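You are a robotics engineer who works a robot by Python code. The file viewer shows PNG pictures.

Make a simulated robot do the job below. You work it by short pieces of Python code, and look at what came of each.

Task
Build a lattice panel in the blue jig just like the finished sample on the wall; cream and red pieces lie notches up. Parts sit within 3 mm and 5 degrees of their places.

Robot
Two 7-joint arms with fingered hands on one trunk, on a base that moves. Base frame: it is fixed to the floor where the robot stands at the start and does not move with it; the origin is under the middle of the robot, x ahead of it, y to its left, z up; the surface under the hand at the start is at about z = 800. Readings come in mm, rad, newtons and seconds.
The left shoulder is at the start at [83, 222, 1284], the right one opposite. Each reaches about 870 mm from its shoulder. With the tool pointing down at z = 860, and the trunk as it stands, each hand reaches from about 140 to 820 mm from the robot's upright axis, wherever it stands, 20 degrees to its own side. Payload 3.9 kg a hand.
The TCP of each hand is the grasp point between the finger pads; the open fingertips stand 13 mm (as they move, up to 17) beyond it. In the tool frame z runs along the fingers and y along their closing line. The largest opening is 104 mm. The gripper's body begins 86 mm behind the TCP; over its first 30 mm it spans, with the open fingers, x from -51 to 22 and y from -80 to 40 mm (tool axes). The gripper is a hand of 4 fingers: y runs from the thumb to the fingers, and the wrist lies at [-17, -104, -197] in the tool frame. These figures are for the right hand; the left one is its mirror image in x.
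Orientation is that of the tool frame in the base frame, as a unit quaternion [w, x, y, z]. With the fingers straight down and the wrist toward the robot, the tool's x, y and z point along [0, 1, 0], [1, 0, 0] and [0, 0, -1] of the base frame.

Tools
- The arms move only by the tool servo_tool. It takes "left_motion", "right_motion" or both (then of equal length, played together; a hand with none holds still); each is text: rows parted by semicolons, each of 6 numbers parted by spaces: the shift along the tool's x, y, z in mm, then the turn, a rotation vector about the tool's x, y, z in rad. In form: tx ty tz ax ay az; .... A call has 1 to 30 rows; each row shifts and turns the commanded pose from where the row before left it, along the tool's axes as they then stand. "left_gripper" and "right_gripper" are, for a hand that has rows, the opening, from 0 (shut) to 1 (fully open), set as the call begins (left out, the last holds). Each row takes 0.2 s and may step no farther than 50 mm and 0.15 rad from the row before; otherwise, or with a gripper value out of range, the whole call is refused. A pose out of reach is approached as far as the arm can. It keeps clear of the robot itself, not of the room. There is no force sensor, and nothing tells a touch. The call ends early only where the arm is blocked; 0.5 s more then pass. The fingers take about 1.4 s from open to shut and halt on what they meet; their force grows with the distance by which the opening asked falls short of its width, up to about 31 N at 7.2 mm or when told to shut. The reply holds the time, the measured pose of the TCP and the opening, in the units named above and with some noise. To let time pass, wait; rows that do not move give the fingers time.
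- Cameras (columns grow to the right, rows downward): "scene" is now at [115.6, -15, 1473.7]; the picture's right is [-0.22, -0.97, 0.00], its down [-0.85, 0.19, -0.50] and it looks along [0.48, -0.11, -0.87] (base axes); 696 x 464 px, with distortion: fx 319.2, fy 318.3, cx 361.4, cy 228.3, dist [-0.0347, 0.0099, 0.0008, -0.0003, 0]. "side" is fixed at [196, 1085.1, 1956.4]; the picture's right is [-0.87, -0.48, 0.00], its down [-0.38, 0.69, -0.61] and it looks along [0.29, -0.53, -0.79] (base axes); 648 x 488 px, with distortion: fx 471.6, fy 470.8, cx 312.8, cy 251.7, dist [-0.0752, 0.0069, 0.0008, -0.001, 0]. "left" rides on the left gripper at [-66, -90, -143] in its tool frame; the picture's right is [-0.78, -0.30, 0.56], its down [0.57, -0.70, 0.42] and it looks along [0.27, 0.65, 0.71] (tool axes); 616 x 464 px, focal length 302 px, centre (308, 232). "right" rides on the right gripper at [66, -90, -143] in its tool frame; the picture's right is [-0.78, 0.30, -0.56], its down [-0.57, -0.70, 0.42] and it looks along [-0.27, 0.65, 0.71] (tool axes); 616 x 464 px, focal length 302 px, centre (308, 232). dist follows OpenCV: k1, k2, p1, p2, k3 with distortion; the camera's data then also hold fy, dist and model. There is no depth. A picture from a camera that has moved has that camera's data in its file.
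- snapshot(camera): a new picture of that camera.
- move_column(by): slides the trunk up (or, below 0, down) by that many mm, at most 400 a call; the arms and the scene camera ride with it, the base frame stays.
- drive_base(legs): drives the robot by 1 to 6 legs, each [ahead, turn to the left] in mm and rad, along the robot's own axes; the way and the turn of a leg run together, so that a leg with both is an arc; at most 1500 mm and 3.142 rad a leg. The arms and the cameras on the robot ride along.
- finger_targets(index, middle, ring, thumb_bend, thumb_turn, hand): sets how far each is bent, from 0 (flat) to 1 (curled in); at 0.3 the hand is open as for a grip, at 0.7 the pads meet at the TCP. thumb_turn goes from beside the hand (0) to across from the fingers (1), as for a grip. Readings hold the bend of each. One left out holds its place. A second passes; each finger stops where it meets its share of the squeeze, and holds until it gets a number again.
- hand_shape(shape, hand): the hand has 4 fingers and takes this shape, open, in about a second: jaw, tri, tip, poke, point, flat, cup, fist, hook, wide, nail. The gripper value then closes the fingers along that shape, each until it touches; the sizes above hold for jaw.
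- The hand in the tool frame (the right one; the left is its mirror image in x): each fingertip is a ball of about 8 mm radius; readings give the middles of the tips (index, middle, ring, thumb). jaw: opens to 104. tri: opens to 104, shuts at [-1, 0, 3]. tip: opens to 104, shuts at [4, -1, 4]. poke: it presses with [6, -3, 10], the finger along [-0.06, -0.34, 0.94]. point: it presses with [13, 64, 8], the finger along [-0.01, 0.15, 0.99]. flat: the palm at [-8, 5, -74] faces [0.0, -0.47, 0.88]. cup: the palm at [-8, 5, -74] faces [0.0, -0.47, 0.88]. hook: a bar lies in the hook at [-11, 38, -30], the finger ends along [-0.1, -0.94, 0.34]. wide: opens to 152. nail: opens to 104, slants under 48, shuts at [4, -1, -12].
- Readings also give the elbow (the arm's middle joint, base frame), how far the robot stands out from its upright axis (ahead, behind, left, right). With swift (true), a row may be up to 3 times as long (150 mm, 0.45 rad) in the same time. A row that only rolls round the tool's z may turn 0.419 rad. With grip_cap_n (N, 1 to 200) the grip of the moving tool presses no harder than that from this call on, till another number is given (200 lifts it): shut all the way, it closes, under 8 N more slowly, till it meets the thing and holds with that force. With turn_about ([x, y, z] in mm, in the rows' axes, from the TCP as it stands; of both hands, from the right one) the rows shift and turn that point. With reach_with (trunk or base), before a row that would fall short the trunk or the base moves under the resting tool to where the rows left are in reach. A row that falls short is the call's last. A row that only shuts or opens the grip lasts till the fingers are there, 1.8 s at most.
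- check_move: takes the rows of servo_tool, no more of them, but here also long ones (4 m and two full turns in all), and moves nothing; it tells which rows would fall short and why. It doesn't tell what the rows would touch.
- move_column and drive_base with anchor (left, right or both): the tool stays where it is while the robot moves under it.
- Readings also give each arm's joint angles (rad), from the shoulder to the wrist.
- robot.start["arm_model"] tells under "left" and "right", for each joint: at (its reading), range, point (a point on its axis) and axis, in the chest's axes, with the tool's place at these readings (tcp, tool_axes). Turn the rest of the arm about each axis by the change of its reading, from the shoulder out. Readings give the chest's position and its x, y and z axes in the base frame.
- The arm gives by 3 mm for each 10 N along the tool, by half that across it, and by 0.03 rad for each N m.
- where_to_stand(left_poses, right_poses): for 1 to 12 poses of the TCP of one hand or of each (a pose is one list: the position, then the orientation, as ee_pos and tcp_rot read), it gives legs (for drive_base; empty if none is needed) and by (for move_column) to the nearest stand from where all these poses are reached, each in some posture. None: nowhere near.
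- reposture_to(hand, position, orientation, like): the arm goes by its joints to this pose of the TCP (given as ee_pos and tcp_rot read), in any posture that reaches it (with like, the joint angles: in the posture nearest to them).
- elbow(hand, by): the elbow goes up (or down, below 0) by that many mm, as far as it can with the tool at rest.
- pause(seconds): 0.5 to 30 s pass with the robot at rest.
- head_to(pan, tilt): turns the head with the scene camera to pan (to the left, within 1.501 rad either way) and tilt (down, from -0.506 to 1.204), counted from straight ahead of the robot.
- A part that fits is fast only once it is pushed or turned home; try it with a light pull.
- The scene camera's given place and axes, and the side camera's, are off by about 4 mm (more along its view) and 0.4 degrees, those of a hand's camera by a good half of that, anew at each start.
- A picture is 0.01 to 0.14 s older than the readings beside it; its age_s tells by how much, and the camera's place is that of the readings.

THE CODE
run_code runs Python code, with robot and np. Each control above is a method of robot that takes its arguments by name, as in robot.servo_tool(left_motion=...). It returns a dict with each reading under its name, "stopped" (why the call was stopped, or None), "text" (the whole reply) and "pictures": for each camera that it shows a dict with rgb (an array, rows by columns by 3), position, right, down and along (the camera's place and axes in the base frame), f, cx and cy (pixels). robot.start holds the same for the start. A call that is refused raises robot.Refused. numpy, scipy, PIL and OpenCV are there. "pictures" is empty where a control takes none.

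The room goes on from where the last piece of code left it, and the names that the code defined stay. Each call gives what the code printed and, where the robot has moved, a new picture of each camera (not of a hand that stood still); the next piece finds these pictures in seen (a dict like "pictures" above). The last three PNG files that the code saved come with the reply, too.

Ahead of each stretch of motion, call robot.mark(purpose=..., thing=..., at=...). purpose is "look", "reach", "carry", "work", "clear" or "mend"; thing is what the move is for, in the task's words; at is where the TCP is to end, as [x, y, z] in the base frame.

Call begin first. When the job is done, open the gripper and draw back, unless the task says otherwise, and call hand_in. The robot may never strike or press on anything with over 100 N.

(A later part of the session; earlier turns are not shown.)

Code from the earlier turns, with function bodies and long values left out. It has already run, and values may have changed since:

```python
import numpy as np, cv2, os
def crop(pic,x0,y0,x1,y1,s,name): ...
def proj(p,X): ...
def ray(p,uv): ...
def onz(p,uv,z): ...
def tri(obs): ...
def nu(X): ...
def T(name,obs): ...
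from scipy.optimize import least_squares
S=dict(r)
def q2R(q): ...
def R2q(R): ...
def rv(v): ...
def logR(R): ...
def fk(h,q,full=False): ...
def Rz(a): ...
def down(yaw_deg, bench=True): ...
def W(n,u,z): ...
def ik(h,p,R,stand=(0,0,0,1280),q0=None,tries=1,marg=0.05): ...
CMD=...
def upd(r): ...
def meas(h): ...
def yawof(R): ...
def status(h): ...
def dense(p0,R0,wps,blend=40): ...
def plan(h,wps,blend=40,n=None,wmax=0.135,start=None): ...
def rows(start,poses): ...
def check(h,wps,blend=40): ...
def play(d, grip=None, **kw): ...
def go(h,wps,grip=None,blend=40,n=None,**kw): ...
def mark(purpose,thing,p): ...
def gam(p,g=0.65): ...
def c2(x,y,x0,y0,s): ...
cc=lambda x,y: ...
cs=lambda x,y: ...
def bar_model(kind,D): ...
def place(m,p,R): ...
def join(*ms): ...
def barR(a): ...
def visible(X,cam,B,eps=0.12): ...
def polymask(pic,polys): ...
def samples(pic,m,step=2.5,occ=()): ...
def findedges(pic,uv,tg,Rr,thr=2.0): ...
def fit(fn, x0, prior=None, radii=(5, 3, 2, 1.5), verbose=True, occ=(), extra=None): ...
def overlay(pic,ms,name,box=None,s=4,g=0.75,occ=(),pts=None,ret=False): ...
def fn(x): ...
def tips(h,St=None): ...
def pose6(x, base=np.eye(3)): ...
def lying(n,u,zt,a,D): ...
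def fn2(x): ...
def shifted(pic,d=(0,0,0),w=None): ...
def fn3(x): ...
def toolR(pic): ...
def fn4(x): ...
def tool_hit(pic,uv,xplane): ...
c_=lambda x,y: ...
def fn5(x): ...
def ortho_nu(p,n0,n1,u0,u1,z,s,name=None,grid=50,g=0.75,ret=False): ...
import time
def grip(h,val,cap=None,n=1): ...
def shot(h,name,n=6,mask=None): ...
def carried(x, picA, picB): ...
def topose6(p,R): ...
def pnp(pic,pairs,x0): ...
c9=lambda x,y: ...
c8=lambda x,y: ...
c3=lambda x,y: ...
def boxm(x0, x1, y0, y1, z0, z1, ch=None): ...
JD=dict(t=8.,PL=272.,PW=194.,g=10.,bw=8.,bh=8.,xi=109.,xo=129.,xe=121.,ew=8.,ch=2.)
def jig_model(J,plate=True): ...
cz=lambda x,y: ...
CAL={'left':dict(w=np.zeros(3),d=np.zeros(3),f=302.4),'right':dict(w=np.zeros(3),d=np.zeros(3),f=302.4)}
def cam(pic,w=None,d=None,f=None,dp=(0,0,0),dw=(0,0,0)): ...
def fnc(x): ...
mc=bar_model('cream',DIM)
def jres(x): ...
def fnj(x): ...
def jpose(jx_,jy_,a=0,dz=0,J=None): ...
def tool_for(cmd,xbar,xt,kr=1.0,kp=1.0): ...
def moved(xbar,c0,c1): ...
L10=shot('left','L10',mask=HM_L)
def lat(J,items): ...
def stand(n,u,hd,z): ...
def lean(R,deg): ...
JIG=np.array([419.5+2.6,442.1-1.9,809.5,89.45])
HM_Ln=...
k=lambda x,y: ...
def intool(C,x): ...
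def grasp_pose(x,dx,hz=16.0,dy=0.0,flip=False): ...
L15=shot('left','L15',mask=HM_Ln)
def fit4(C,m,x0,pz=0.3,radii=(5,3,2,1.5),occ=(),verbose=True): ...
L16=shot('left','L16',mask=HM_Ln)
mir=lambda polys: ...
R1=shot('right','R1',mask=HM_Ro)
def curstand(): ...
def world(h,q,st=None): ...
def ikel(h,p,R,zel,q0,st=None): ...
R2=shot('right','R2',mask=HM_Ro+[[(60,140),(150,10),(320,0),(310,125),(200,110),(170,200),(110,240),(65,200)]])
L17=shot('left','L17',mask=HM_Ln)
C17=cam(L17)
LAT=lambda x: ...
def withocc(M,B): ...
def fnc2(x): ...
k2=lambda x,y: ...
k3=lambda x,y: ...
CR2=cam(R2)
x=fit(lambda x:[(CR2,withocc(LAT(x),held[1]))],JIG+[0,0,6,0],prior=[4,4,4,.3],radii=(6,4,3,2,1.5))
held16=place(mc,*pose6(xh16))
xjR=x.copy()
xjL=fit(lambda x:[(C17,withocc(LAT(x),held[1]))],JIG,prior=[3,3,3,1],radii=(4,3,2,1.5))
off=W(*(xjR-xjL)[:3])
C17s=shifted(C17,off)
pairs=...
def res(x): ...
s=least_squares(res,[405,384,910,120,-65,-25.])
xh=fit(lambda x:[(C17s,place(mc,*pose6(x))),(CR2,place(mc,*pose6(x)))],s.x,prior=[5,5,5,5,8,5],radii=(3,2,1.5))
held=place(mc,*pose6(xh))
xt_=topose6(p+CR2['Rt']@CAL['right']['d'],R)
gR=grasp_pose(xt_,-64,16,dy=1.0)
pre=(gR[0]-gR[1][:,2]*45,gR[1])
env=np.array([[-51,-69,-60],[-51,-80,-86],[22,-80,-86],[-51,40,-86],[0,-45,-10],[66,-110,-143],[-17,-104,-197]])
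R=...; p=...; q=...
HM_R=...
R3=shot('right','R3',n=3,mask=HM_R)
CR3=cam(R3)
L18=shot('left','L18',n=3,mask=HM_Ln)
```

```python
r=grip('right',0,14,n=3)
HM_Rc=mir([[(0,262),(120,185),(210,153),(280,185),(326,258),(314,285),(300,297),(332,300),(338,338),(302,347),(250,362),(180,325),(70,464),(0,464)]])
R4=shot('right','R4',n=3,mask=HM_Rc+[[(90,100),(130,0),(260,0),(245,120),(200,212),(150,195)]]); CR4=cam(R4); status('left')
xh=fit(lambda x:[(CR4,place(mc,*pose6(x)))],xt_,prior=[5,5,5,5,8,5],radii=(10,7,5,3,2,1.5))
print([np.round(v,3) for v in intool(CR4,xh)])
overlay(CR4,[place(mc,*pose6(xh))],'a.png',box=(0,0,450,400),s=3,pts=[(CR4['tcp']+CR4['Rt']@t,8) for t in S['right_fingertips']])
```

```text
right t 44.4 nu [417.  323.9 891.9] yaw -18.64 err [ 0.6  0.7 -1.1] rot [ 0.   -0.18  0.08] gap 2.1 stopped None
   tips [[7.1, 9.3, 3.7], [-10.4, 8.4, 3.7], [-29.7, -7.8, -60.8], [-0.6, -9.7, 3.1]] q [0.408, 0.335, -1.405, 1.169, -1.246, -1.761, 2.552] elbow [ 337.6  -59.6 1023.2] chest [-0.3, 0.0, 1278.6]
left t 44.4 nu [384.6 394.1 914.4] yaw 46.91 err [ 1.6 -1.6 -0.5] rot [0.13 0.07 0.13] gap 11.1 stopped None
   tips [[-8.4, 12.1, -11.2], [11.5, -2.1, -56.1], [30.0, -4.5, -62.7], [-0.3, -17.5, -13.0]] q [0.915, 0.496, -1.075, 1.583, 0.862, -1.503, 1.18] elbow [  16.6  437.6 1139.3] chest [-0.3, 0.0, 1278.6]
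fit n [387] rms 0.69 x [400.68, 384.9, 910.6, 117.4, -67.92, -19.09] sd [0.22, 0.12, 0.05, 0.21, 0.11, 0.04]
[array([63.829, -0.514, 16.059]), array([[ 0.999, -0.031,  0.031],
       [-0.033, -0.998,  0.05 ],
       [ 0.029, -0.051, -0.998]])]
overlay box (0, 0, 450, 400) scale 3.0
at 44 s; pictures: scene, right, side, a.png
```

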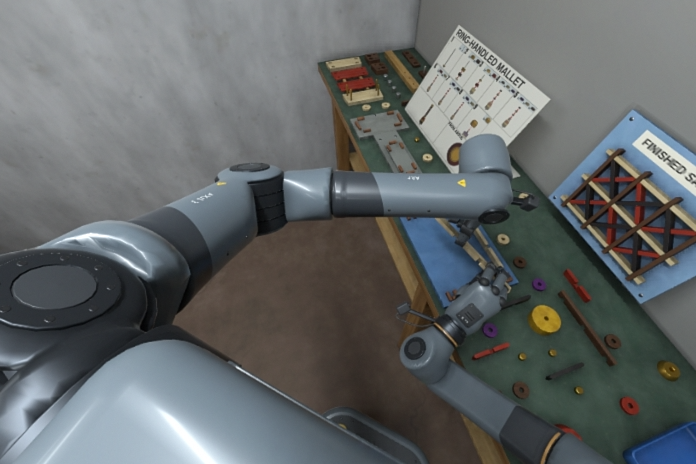

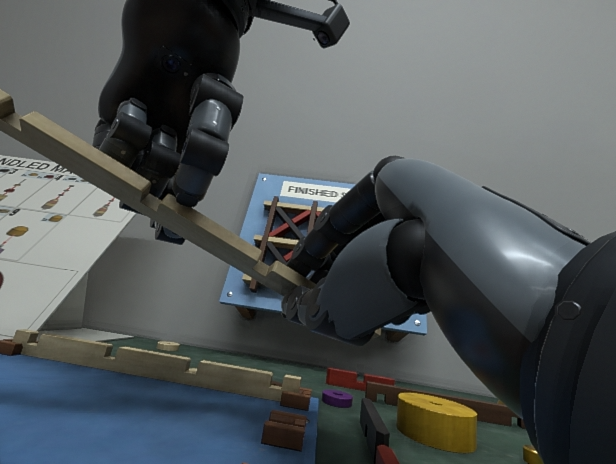

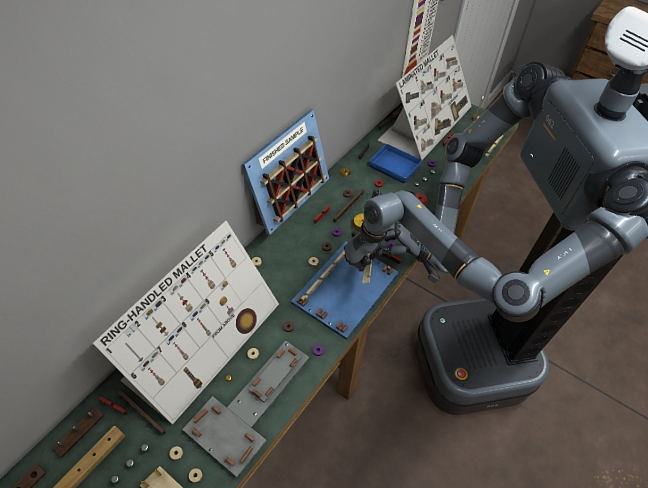

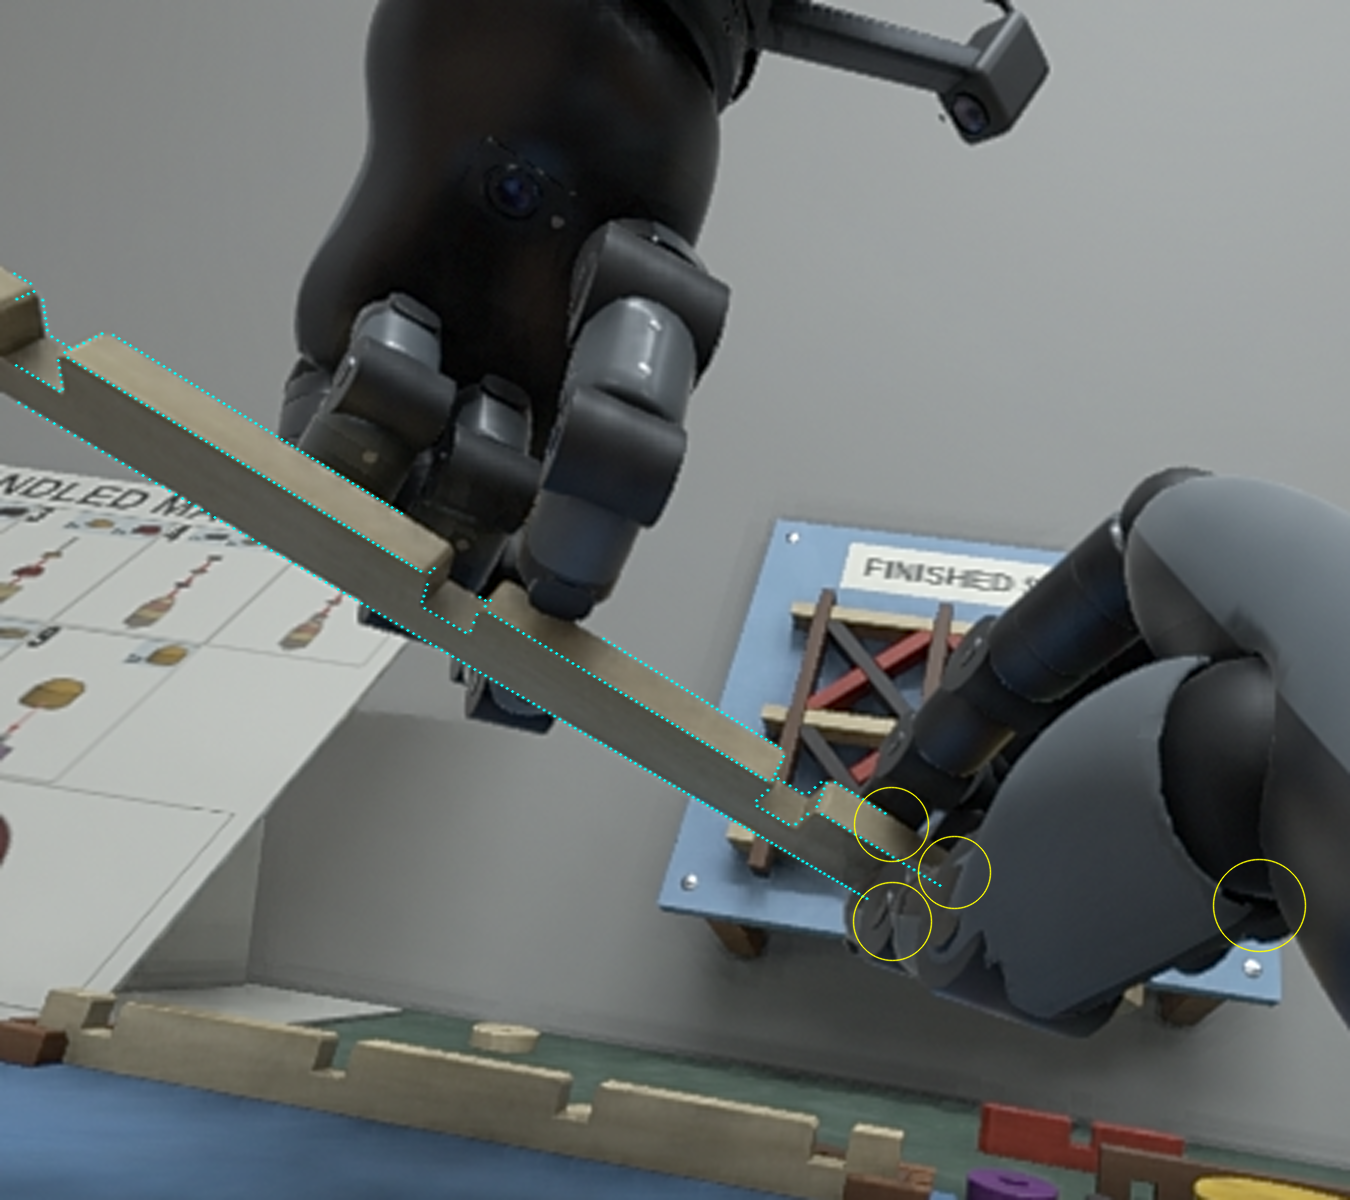

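```python
JIGS={'left':np.array([421.8,440.1,809.5,89.5])}
x1=fit(lambda x:[(cam(R1),withocc(LAT(x),held16[1]))],[422,443.5,812.3,89.5],prior=[4,4,4,.3],radii=(3,2,1.5))
x2=fit(lambda x:[(cam(R2),withocc(LAT(x),held[1]))],[421,443,814,89.3],prior=[4,4,4,.3],radii=(3,2,1.5))
JIGS['right']=(x1+x2)/2; JIGS['right'][3]=89.5
CMD['left']=(meas('left')[0]*0.7+CMD['left'][0]*0.3,CMD['left'][1])
cl=CMD['left']
wl=[(cl[0]-cl[1][:,2]*45,cl[1],25),(W(300,540,1000),down(20)),(W(260,620,990),down(-15))]
xt=jpose(0,0,0,24,J=JIGS['right']); cR=tool_for(CMD['right'],xh,xt,0.5,0.5); print(nu(cR[0]),yawof(cR[1]))
wr=[(cR[0]+[0,0,35],cR[1],30),(cR[0],cR[1],20)]
pl=plan('left',wl); pr=[CMD['right']]*3+plan('right',wr)
n=max(len(pl),len(pr)); pl+= [pl[-1]]*(n-len(pl)); pr+=[pr[-1]]*(n-len(pr))
print(n,robot.check_move(left_motion=rows(CMD['left'],pl),right_motion=rows(CMD['right'],pr))['text'])
for c in pr[2::2]:
    p,R=pose6(moved(xh,CMD['right'],c)); print(nu(p+R@[-120,0,0]),nu(p+R@[120,0,0]))
```

```text
fit n [488] rms 0.80 x [421.64, 444.0, 812.24, 89.52] sd [0.04, 0.17, 0.23, 0.02]
fit n [593] rms 0.90 x [421.06, 442.98, 813.73, 89.29] sd [0.13, 0.09, 0.09, 0.02]
[410.8 378.2 837.2] -10.013561196803462
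12 every row is in reach
left fingertips at the last pose, as now bent (base frame): [[348.0, 568.0, 1002.0], [342.0, 591.0, 1047.0], [347.0, 610.0, 1054.0], [324.0, 587.0, 1004.0]]
right fingertips at the last pose, as now bent (base frame): [[468.0, 325.0, 841.0], [465.0, 308.0, 837.0], [410.0, 289.0, 875.0], [451.0, 322.0, 829.0]]
[452.9 284.2 871.4] [348.5 485.6 949.8]
[444.6 294.3 864.4] [369.3 509.6 939.2]
[432.9 308.7 857.2] [396.4 537.7 919.1]
[421.  324.2 844.3] [421.  560.6 885.6]
[420.3 325.2 817.1] [422.4 561.8 856.9]
at 44 s; pictures: scene, side
```

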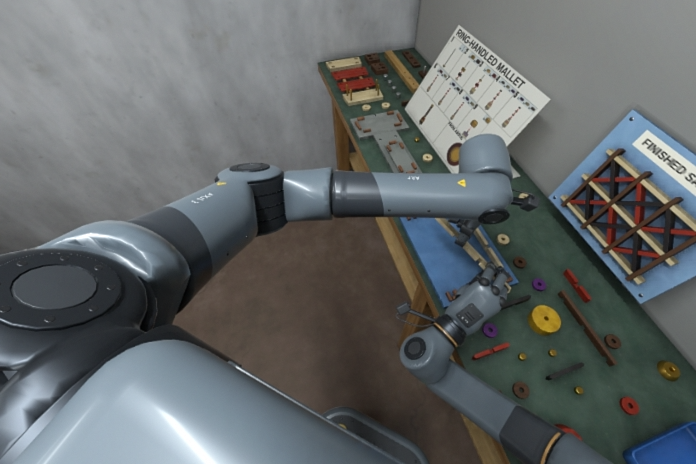

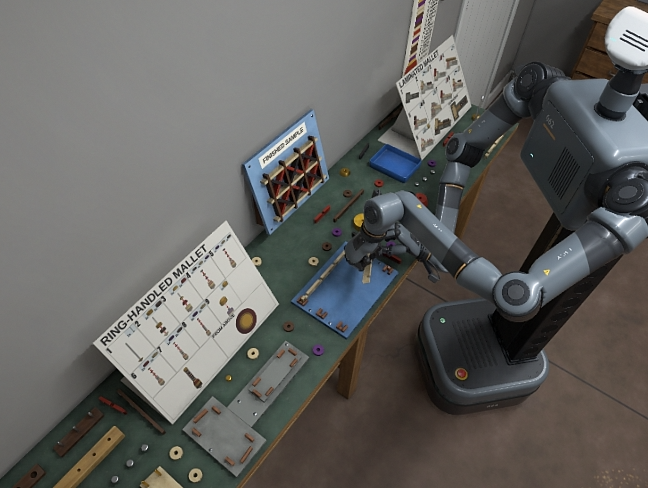

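```python
cR=tool_for(CMD['right'],xh,xt); print(nu(cR[0]),yawof(cR[1]),np.round(cR[1][:,2],3))
wr=[(cR[0]+[0,0,25],cR[1],30),(cR[0],cR[1],15)]
pl=plan('left',wl); pr=[CMD['right']]*2+plan('right',wr)
n=max(len(pl),len(pr)); pl+= [pl[-1]]*(n-len(pl)); pr+=[pr[-1]]*(n-len(pr))
t=robot.check_move(left_motion=rows(CMD['left'],pl),right_motion=rows(CMD['right'],pr))['text']; print(n,t)
assert t.startswith('every row')
c0=CMD['right']
mark('carry','cream piece',cR[0]-[0,0,24])
grip('left',0.42)
play({'left':pl,'right':pr}); status('left'); status('right')
R5=shot('right','R5',mask=HM_Rc); CR5=cam(R5)
xh=fit(lambda x:[(CR5,place(mc,*pose6(x)))],moved(xh,c0,CMD['right']),prior=[5,5,5,5,8,5],radii=(10,7,5,3,2,1.5))
held=place(mc,*pose6(xh)); print([np.round(v,3) for v in intool(CR5,xh)])
xj=fit(lambda x:[(CR5,withocc(LAT(x),held[1]))],JIGS['right'],prior=[4,4,4,.5],radii=(5,3,2,1.5))
print('bar - slot',np.round(xh-jpose(0,0,J=xj),2))
overlay(CR5,[withocc(LAT(xj),held[1]),held],'a.png',box=(0,0,450,464),s=3)
```

```text
[418.7 379.1 851.7] -2.5469323500497953 [ 0.052  0.017 -0.999]
14 every row is in reach
left fingertips at the last pose, as now bent (base frame): [[348.0, 568.0, 1002.0], [342.0, 591.0, 1047.0], [347.0, 610.0, 1054.0], [324.0, 587.0, 1004.0]]
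right fingertips at the last pose, as now bent (base frame): [[476.0, 326.0, 848.0], [472.0, 308.0, 848.0], [450.0, 291.0, 911.0], [455.0, 321.0, 848.0]]
left t 46.0 nu [384.5 394.  914.3] yaw 46.91 err [ 0.4 -0.6 -0.3] rot [0.13 0.07 0.13] gap 42.6 stopped None
   tips [[-10.2, 27.2, -11.7], [10.8, -3.6, -45.8], [30.1, -6.9, -54.5], [0.4, -29.5, -13.0]] q [0.915, 0.494, -1.075, 1.583, 0.862, -1.503, 1.18] elbow [  16.6  437.6 1139.3] chest [-0.3, 0.0, 1278.6]
left t 49.3 nu [260.4 619.1 991.5] yaw -14.57 err [ 0.4 -0.9  1.5] rot [0.   0.   0.43] gap 42.6 stopped None
   tips [[-10.2, 27.2, -11.7], [11.6, -3.2, -47.3], [30.1, -6.9, -54.5], [0.4, -29.5, -13.0]] q [0.761, 1.11, -0.73, 1.593, 1.655, -1.044, -0.606] elbow [-146.   495.  1207.5] chest [-0.2, 0.2, 1278.3]
right t 49.3 nu [418.9 379.4 852.3] yaw -2.34 err [0.2 0.3 0.6] rot [0.08 0.11 0.21] gap 3.5 stopped None
   tips [[7.2, 7.9, 4.2], [-11.7, 8.1, 3.5], [-30.1, -3.2, -65.4], [0.3, -11.5, 2.0]] q [0.478, 0.052, -0.859, 1.332, -0.291, -1.686, 1.74] elbow [ 301.6   13.8 1030.9] chest [-0.2, 0.2, 1278.3]
fit n [429] rms 0.51 x [423.84, 443.16, 836.41, 86.31, -0.22, 2.76] sd [0.13, 0.05, 0.2, 0.08, 0.1, 0.12]
[array([63.532,  1.546, 17.626]), array([[ 0.997,  0.024,  0.078],
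       [ 0.02 , -0.999,  0.046],
       [ 0.079, -0.044, -0.996]])]
fit n [807] rms 0.88 x [421.03, 441.22, 813.09, 89.48] sd [0.02, 0.04, 0.03, 0.01]
bar - slot [ 2.8   1.94 23.32 -3.17 -0.22  2.76]
overlay box (0, 0, 450, 464) scale 2.5
at 49 s; pictures: scene, right, left, side, a.png
```

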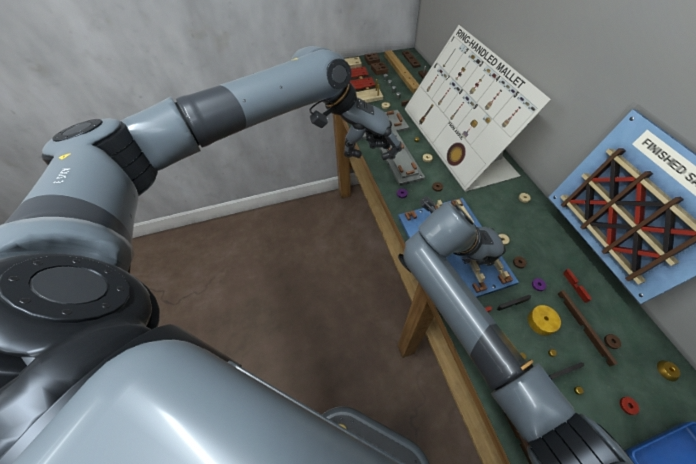

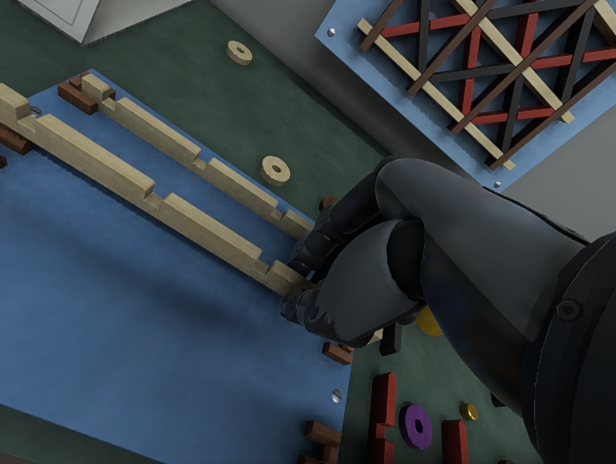

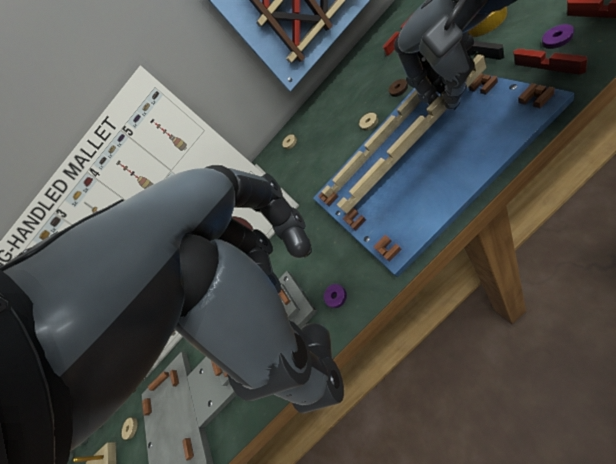

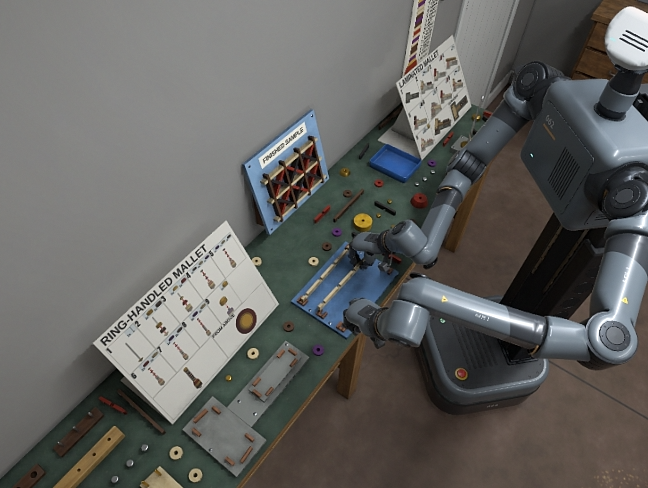

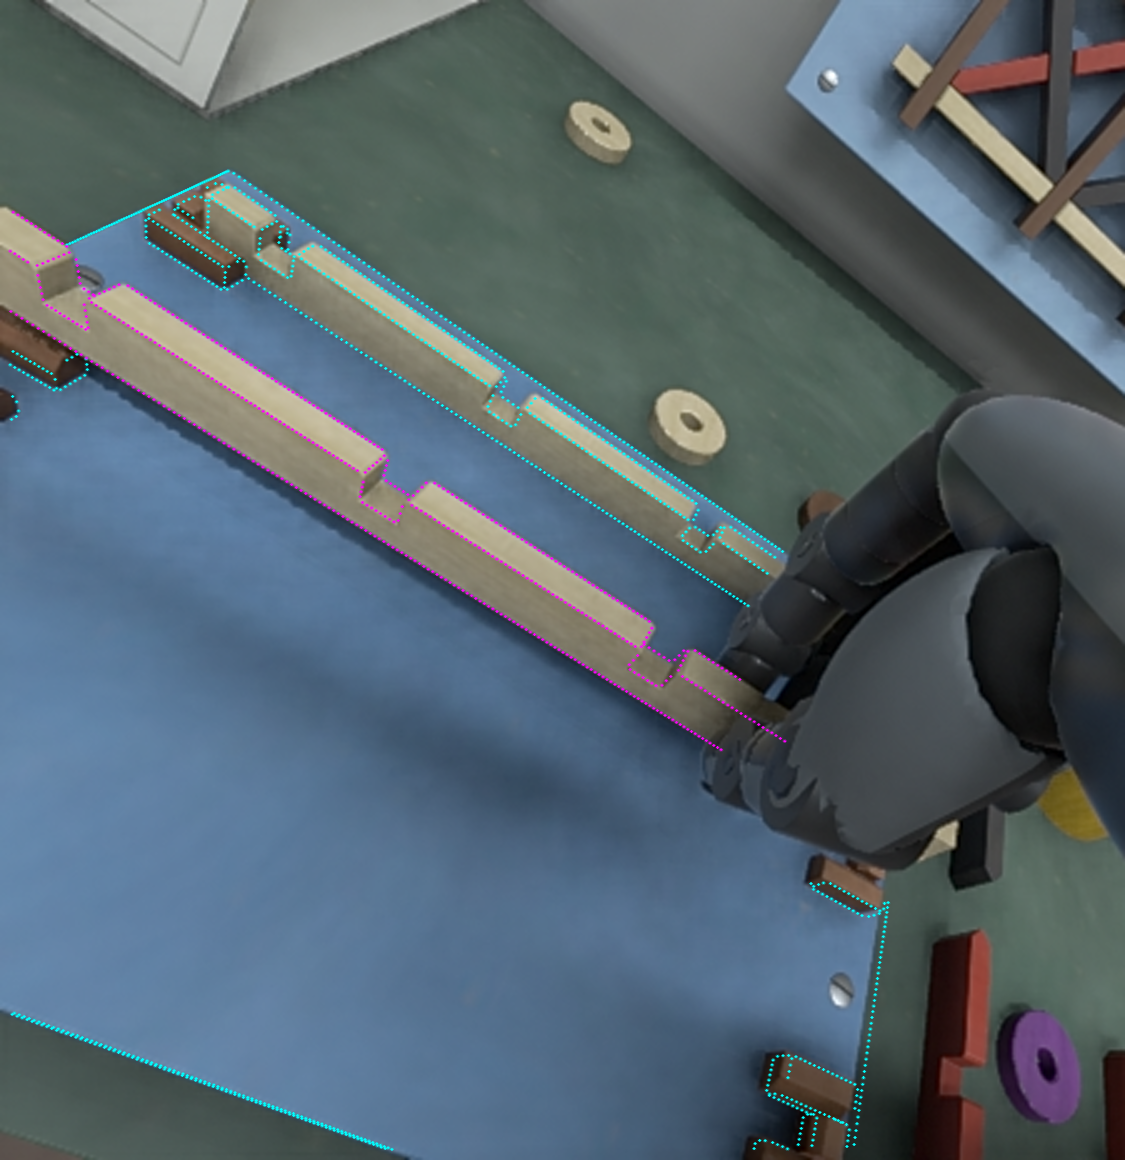

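```python
L19=shot('left','L19',mask=HM_Ln+[[(395,0),(395,75),(425,112),(468,112),(478,50),(510,30),(510,0)]])
R2['mask']=R2['mask']
heldR2=place(mc,*pose6(np.array([404.37, 386.39, 910.85, 118.07, -70.93, -21.47])))
rv_=[(R1,held16[1]),(R2,heldR2[1]),(R5,held[1])]
def fnc3(x):
    J=x[:4]; d=x[4:7]; w=x[7:10]; f=x[10]; Jd=dict(JD); Jd.update(PL=x[11],PW=x[12],xi=x[13],xo=x[14],bh=x[15],t=x[16],g=x[17]); dp=x[18:].reshape(-1,3)
    M=join(place(jig_model(Jd),W(*J[:3]),barR(J[3])),place(mc,*pose6(jpose(0,-68,J=J))))
    return [(cam(p_,d=d,w=w,f=f,dp=dp[i]),withocc(M,oc)) for i,(p_,oc) in enumerate(rv_)]
x0=np.r_[421,443,813,89.5,CAL['right']['d'],0,0,0,302.4,273.5,191,108.9,129.3,8,12,9.2,np.zeros(9)]
xc=fit(fnc3,x0,prior=[3,3,3,1]+[0.5]*3+[0.15]*3+[0.3]+[0.5]*7+[0.2]*9,radii=(4,3,2,1.5,1.5))
F=fnc3(xc); overlay(*F[2],'a.png',box=(0,0,450,464),s=3)
```

```text
fit n [487, 600, 868] rms 0.72 x [420.39, 440.75, 812.25, 89.58, -0.5, -2.38, -2.9, 0.2, 0.06, -0.15, 302.1, 271.67, 191.52, 108.11, 128.77, 9.09, 11.11, 9.17, 0.24, 0.13, -0.17, 0.06, 0.33, -0.23, -0.3, -0.46, 0.4] sd [0.25, 0.3, 0.29, 0.03, 0.33, 0.25, 0.27, 0.02, 0.02, 0.03, 0.15, 0.08, 0.06, 0.05, 0.06, 0.04, 0.06, 0.04, 0.18, 0.16, 0.17, 0.18, 0.14, 0.17, 0.19, 0.16, 0.16]
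overlay box (0, 0, 450, 464) scale 2.5
at 49 s; pictures: a.png
```

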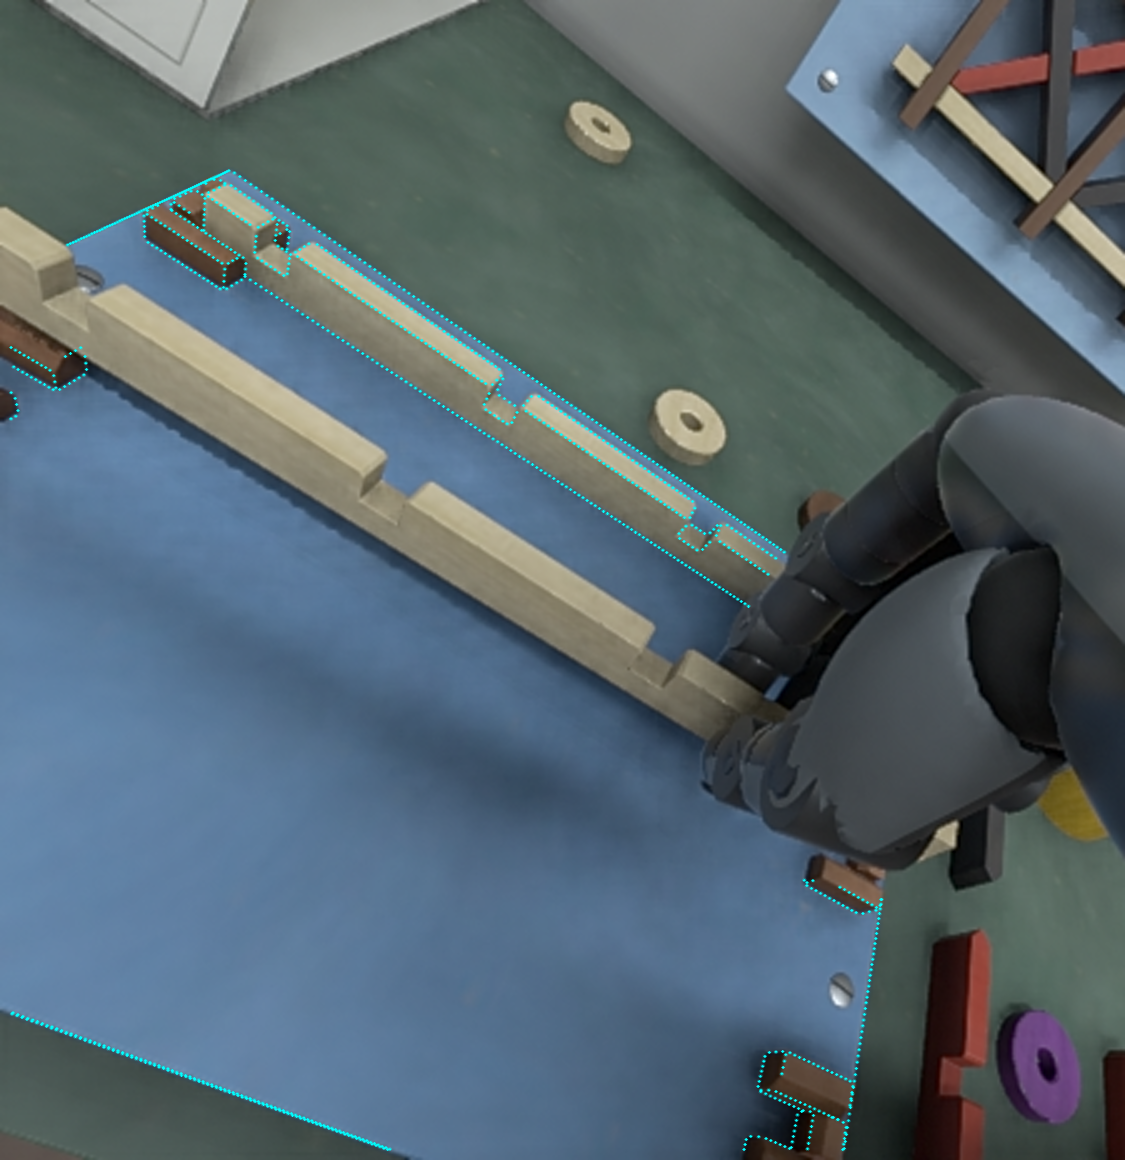

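```python
CAL['right'].update(d=xc[4:7].copy(),w=xc[7:10].copy(),f=302.3); JD.update(PL=271.7,PW=191.5,xi=108.2,xo=128.7,bh=9.0,t=11.5,g=9.2)
heldL17=place(mc,*pose6(np.array([400.2,382.3,905.4,118.07,-70.93,-21.47])))
heldL15=place(mc,*pose6(np.array([404.31, 385.27, 916.43, 129.29, -65, -0.17])))
allv=[(L10,[]),(L15,heldL15[1]),(L16,held16[1]),(L17,heldL17[1]),(L19,held[1])]+rv_
def fnc4(x):
    J=x[:4]; cal={'left':(x[4:7],x[7:10]),'right':(x[10:13],x[13:16])}; Jd=dict(JD); Jd.update(PL=x[16],PW=x[17],xi=x[18],xo=x[19],bh=x[20]); dp=x[23:].reshape(-1,3)
    M=join(place(jig_model(Jd),W(*J[:3]),barR(J[3])),place(mc,*pose6(jpose(x[21],-68+x[22],J=J))))
    return [(cam(p_,d=cal[p_['hand']][0],w=cal[p_['hand']][1],dp=dp[i]),withocc(M,oc)) for i,(p_,oc) in enumerate(allv)]
x0=np.r_[420.5,440.5,811.7,89.55,-2.6,1.4,-1.8,CAL['left']['w'],CAL['right']['d'],CAL['right']['w'],271.7,191.5,108.2,128.7,9,0,0,np.zeros(24)]
t0=time.time()
xc=fit(fnc4,x0,prior=[3,3,3,1]+[0.6]*3+[0.1]*3+[0.6]*3+[0.1]*3+[0.5]*5+[0.2,0.2]+[0.2]*24,radii=(3,2,1.5),verbose=False)
print(time.time()-t0); print(np.round(xc[:23],2).tolist()); print(np.round(xc[23:].reshape(-1,3),2))
F=fnc4(xc); overlay(*F[4],'a.png',box=(300,40,600,290),s=4.5); overlay(*F[2],'b.png',box=(200,100,520,400),s=4)
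```

```text
13.29215145111084
[420.83, 440.23, 812.4, 89.65, -2.17, 1.94, -1.67, -0.13, -0.01, -0.04, -1.26, -2.03, -3.38, 0.24, 0.05, -0.2, 271.52, 191.52, 108.16, 128.86, 9.11, 0.02, -0.29]
[[-0.07 -0.04  0.17]
 [-0.8   0.42 -0.32]
 [ 0.28 -0.19 -0.23]
 [ 0.45 -0.43 -0.13]
 [ 0.06  0.18  0.51]
 [ 0.23  0.03 -0.11]
 [-0.08  0.25 -0.23]
 [-0.07 -0.23  0.34]]
overlay box (300, 40, 600, 290) scale 4.5
overlay box (200, 100, 520, 400) scale 4.0
at 49 s; pictures: a.png, b.png
```

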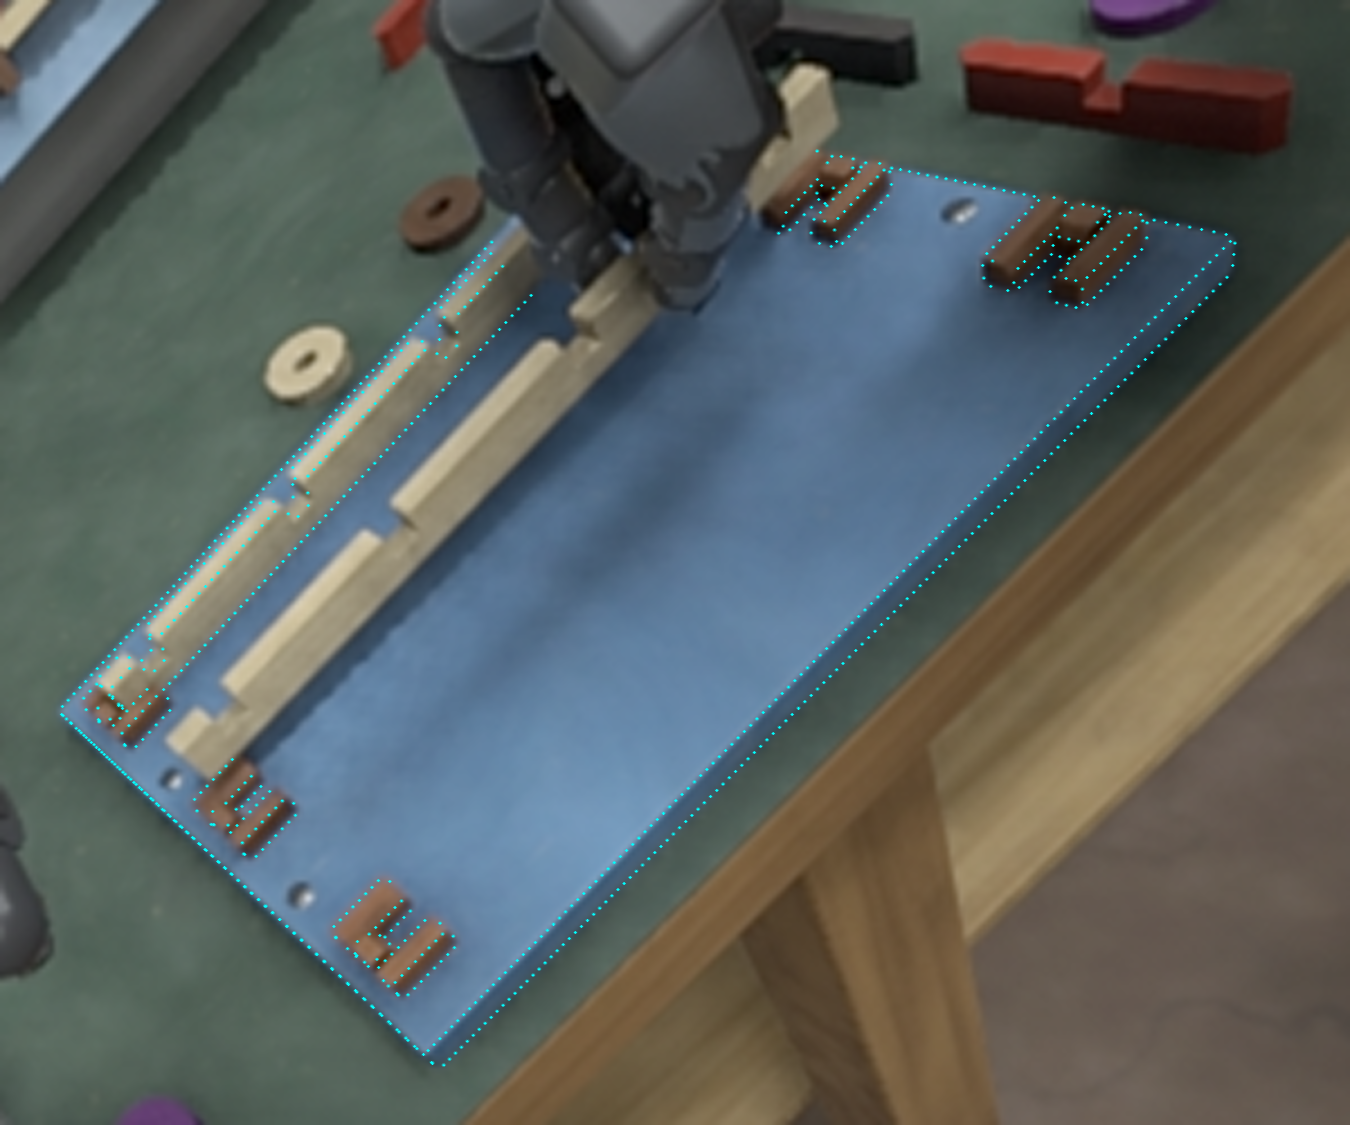

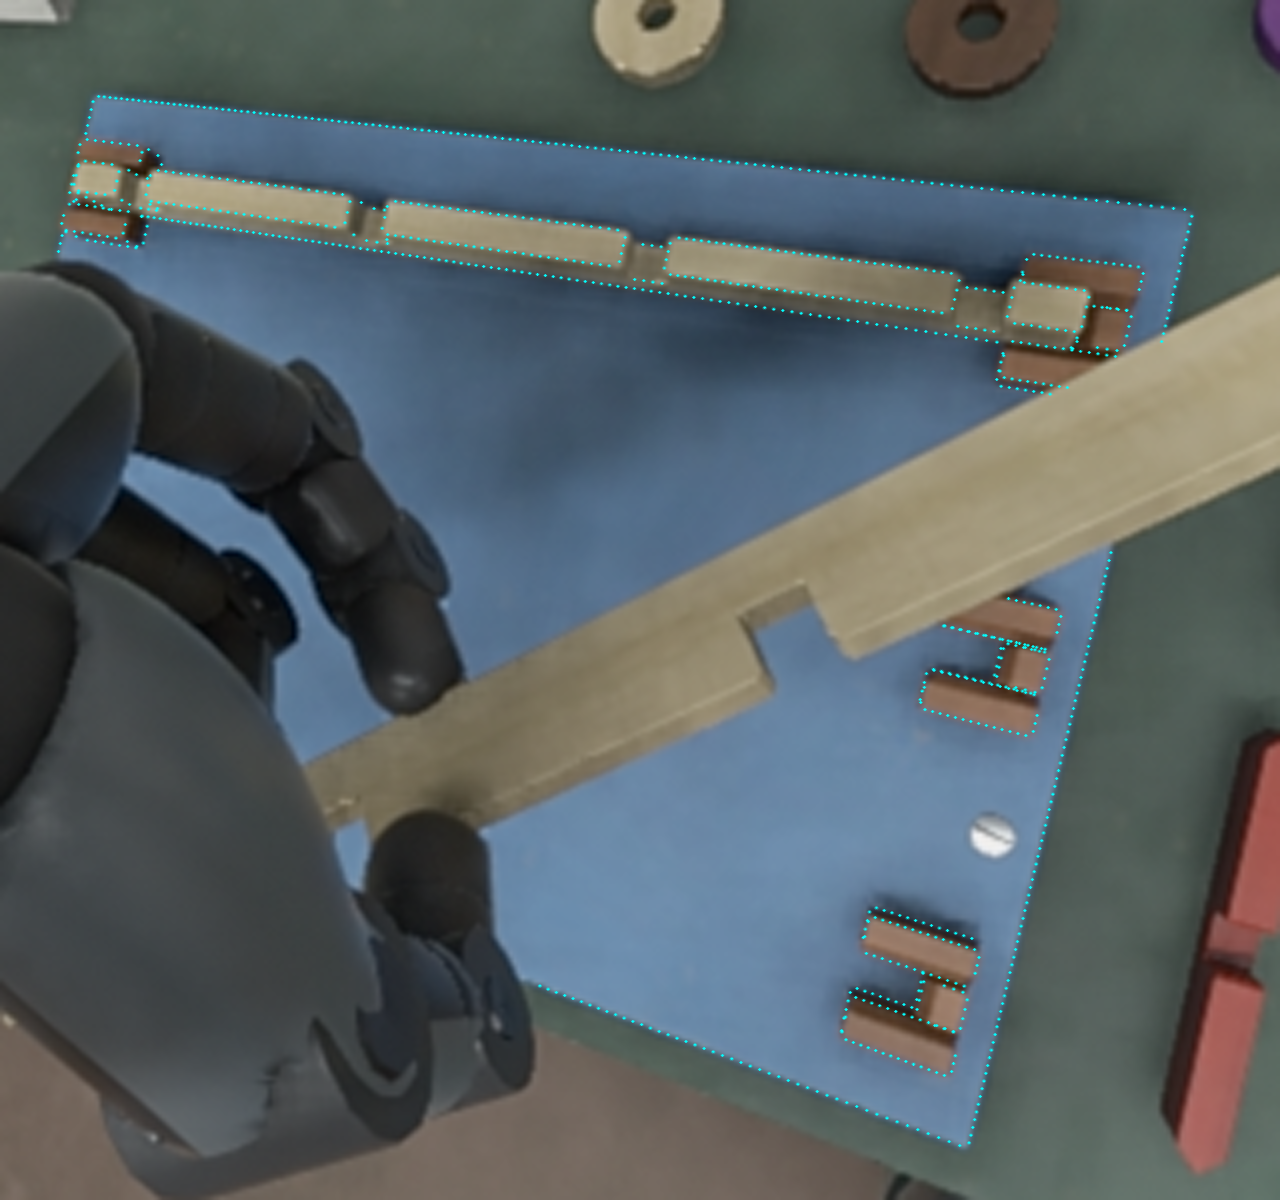

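```python
CAL['left'].update(d=xc[4:7].copy(),w=np.array([-0.05,-0.03,0.0]),f=302.3); CAL['right'].update(d=xc[10:13].copy(),w=xc[13:16].copy())
JD.update(PL=271.5,PW=191.5,xi=108.2,xo=128.8,bh=9.1); mj=jig_model(JD); JIG=np.array([420.8,440.2,812.3,89.63]); ZT=800.3
def hand_occ(h,gap=8):
    p,R=meas(h); s=1 if h=='right' else -1; e=gap/2-4
    bx=[((-20,18),(4+e,30+e),(-25,12)),((-45,20),(8,50+e),(-90,-20)),((-13,13),(-28-e,-4-e),(-20,15)),((-18,22),(-62-e,-12),(-60,-15)),((-51,28),(-85,42),(-160,-50)),((0,90),(-115,-65),(-175,-125)),((-70,35),(-160,-40),(-260,-140))]
    return [(p+R@np.array([s*(a[0]+a[1])/2,(b[0]+b[1])/2,(c[0]+c[1])/2]),R,np.array([a[1]-a[0],b[1]-b[0],c[1]-c[0]])/2) for a,b,c in bx]
def register(pic,occ,radii=(3,2,1.5),M=None,verbose=False):
    M=withocc(M or LAT(JIG),occ)
    x=fit(lambda x:[(cam(pic,dp=x[:3],dw=x[3:]),M)],np.zeros(6),prior=[0.5]*3+[0.02]*3,radii=radii,verbose=verbose)
    print(' reg',pic['hand'],nu(x[:3]),np.round(x[3:],2)); return cam(pic,dp=x[:3],dw=x[3:]),x[:3]
NSH=[100]
def other(h): return 'left' if h=='right' else 'right'
MASK={'left':HM_Ln,'right':HM_Rc}
def look(h,m,xp,stereo=True,radii=(6,4,3,2,1.5),prior=(4,4,4,5,5,4),img=True,s=4):
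    NSH[0]+=1; A=shot(h,'%s%d'%(h[0],NSH[0]),mask=MASK[h]); hb=place(m,*pose6(xp))[1]
    CA,dA=register(A,hb); cams=[(CA,[])]
    p,R=pose6(xp); xp=topose6(p+dA,R)
    if stereo:
        o=other(h); B=shot(o,'%s%d'%(o[0],NSH[0]),mask=MASK[o]); ho=hand_occ(h); CB,dB=register(B,hb+ho); cams.append((CB,ho))
    lb=LAT(JIG)[1]
    x=fit(lambda x:[(C,withocc(place(m,*pose6(x)),oc+lb)) for C,oc in cams],xp,prior=prior,radii=radii)
    o_,R_=intool(CA,x); print(' in tool',np.round(o_,1),'axis',np.round(R_[:,0],3),'up',np.round(R_[:,2],3))
    if img:
        for (C,oc),nm in zip(cams,('a.png','b.png')):
            M=place(m,*pose6(x)); uv=proj(C,M[0].reshape(-1,3)); H,W_=C['rgb'].shape[:2]
            box=(max(int(uv[:,0].min())-45,0),max(int(uv[:,1].min())-45,0),min(int(uv[:,0].max())+45,W_),min(int(uv[:,1].max())+45,H))
            overlay(C,[withocc(LAT(JIG),M[1]+oc),withocc(M,oc+lb)],nm,box=box,s=s if C is CA else 6)
    return x,cams
xh,cams=look('right',mc,xh+[0,-2,0,0,0,0])
print('bar - slot',np.round(xh-jpose(0,0),2))
```

```text
reg right [-0.1 -0.3  0.1] [ 0.01 -0.02  0.  ]
 reg left [0.4 0.3 1. ] [ 0.01 -0.01 -0.02]
fit n [432, 171] rms 0.54 x [423.22, 440.69, 836.52, 86.43, -0.09, 2.87] sd [0.11, 0.05, 0.17, 0.07, 0.1, 0.1]
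 in tool [61.   1.  17.4] axis [0.997 0.018 0.081] up [ 0.08   0.048 -0.996]
overlay box (0, 37, 427, 390) scale 3.0
overlay box (291, 10, 531, 258) scale 4.5
bar - slot [ 2.42  0.49 24.22 -3.2  -0.09  2.87]
at 49 s; pictures: a.png, b.png
```

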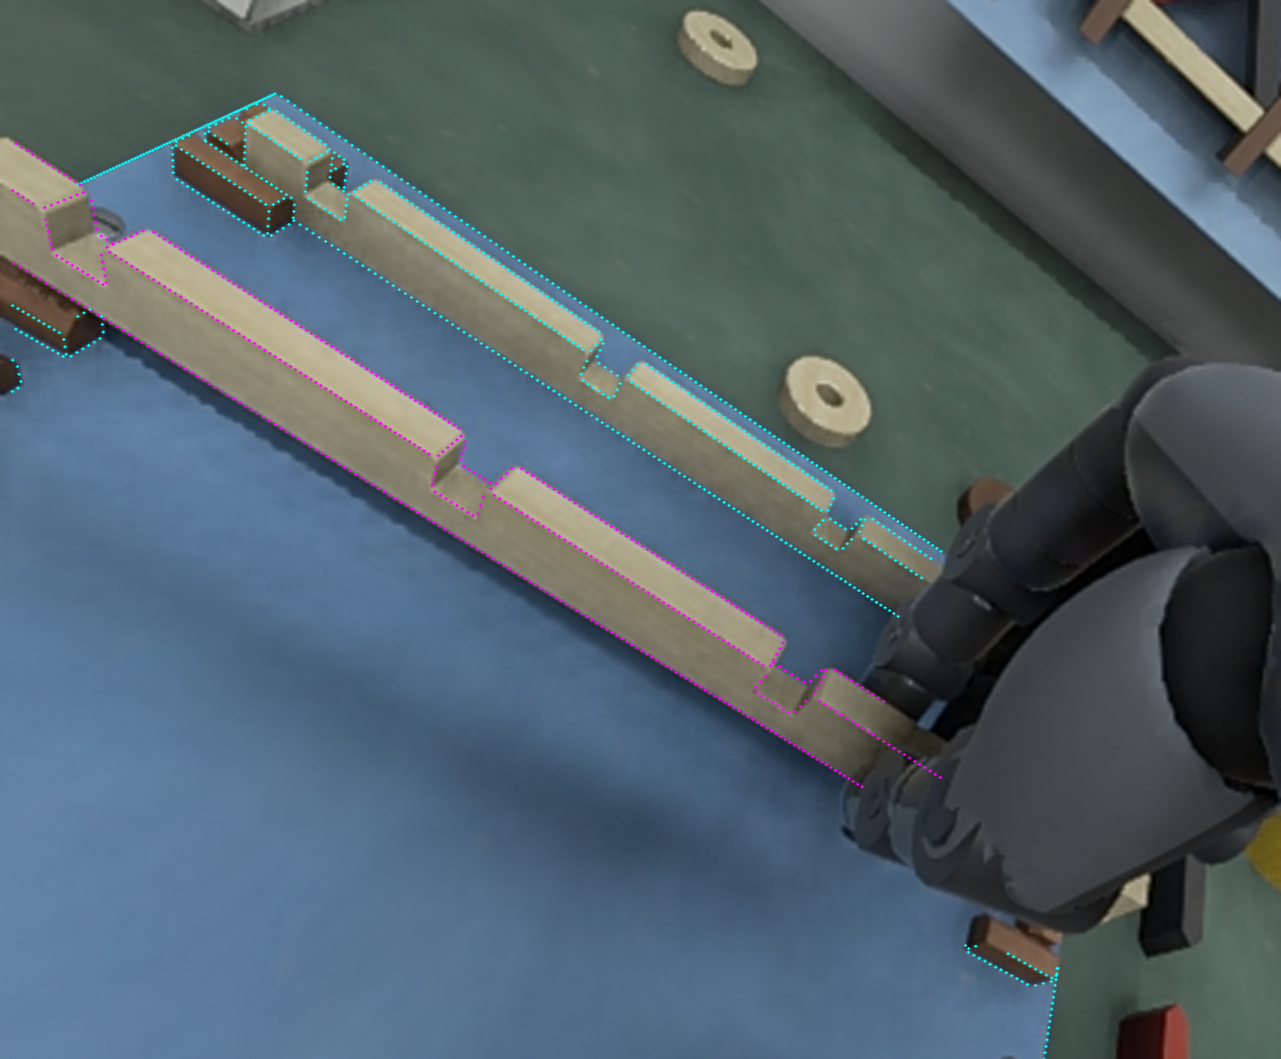

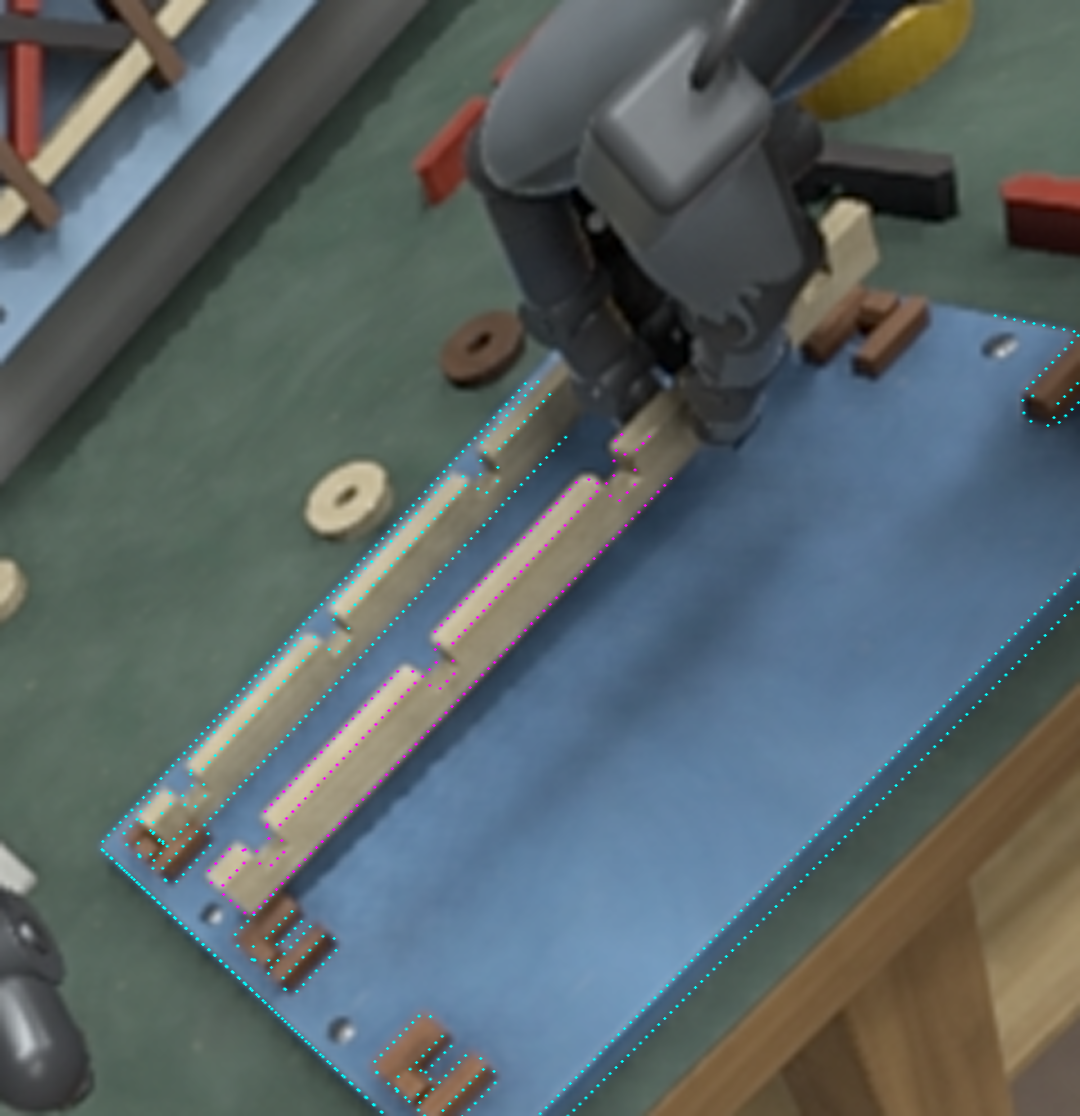

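```python
def step(h,m,xh,xt,speed=5,kr=0.8,kp=1.0,**kw):
    c0=CMD[h]; c1=tool_for(c0,xh,xt,kr,kp)
    go(h,[(c1[0],c1[1],speed)])
    x,cams=look(h,m,moved(xh,c0,c1),**kw); d=x-np.array(xt); print('err to aim',np.round(d,2),'height over plate %.1f'%(x[2]-JIG[2])); return x
xh=step('right',mc,xh,jpose(0,0,0,11.5))
```

```text
right t 50.8 nu [421.1 377.  835.5] yaw 0.67 err [ 1.4 -0.8 -0.4] rot [ 0.04 -0.09  0.16] gap 2.8 stopped None
   tips [[7.2, 7.9, 4.2], [-11.7, 8.1, 3.5], [-30.1, -3.2, -65.4], [0.2, -11.2, 3.2]] q [0.433, 0.094, -0.88, 1.356, -0.309, -1.585, 1.749] elbow [ 302.6   -3.1 1023. ] chest [-0.4, 0.2, 1278.3]
 reg right [-0.6 -0.1 -0.3] [ 0.06 -0.   -0.02]
 reg left [0.4 0.5 0.8] [ 0.02 -0.   -0.02]
fit n [433, 171] rms 0.53 x [420.9, 440.28, 822.55, 89.73, -0.24, -0.01] sd [0.11, 0.06, 0.18, 0.08, 0.1, 0.11]
 in tool [61.3  0.6 17.9] axis [0.997 0.017 0.079] up [ 0.078  0.048 -0.996]
overlay box (0, 38, 427, 390) scale 3.0
overlay box (298, 22, 530, 264) scale 4.5
err to aim [ 0.1   0.08 -1.25  0.1  -0.24 -0.01] height over plate 10.3
at 51 s; pictures: scene, right, side, a.png, b.png
```

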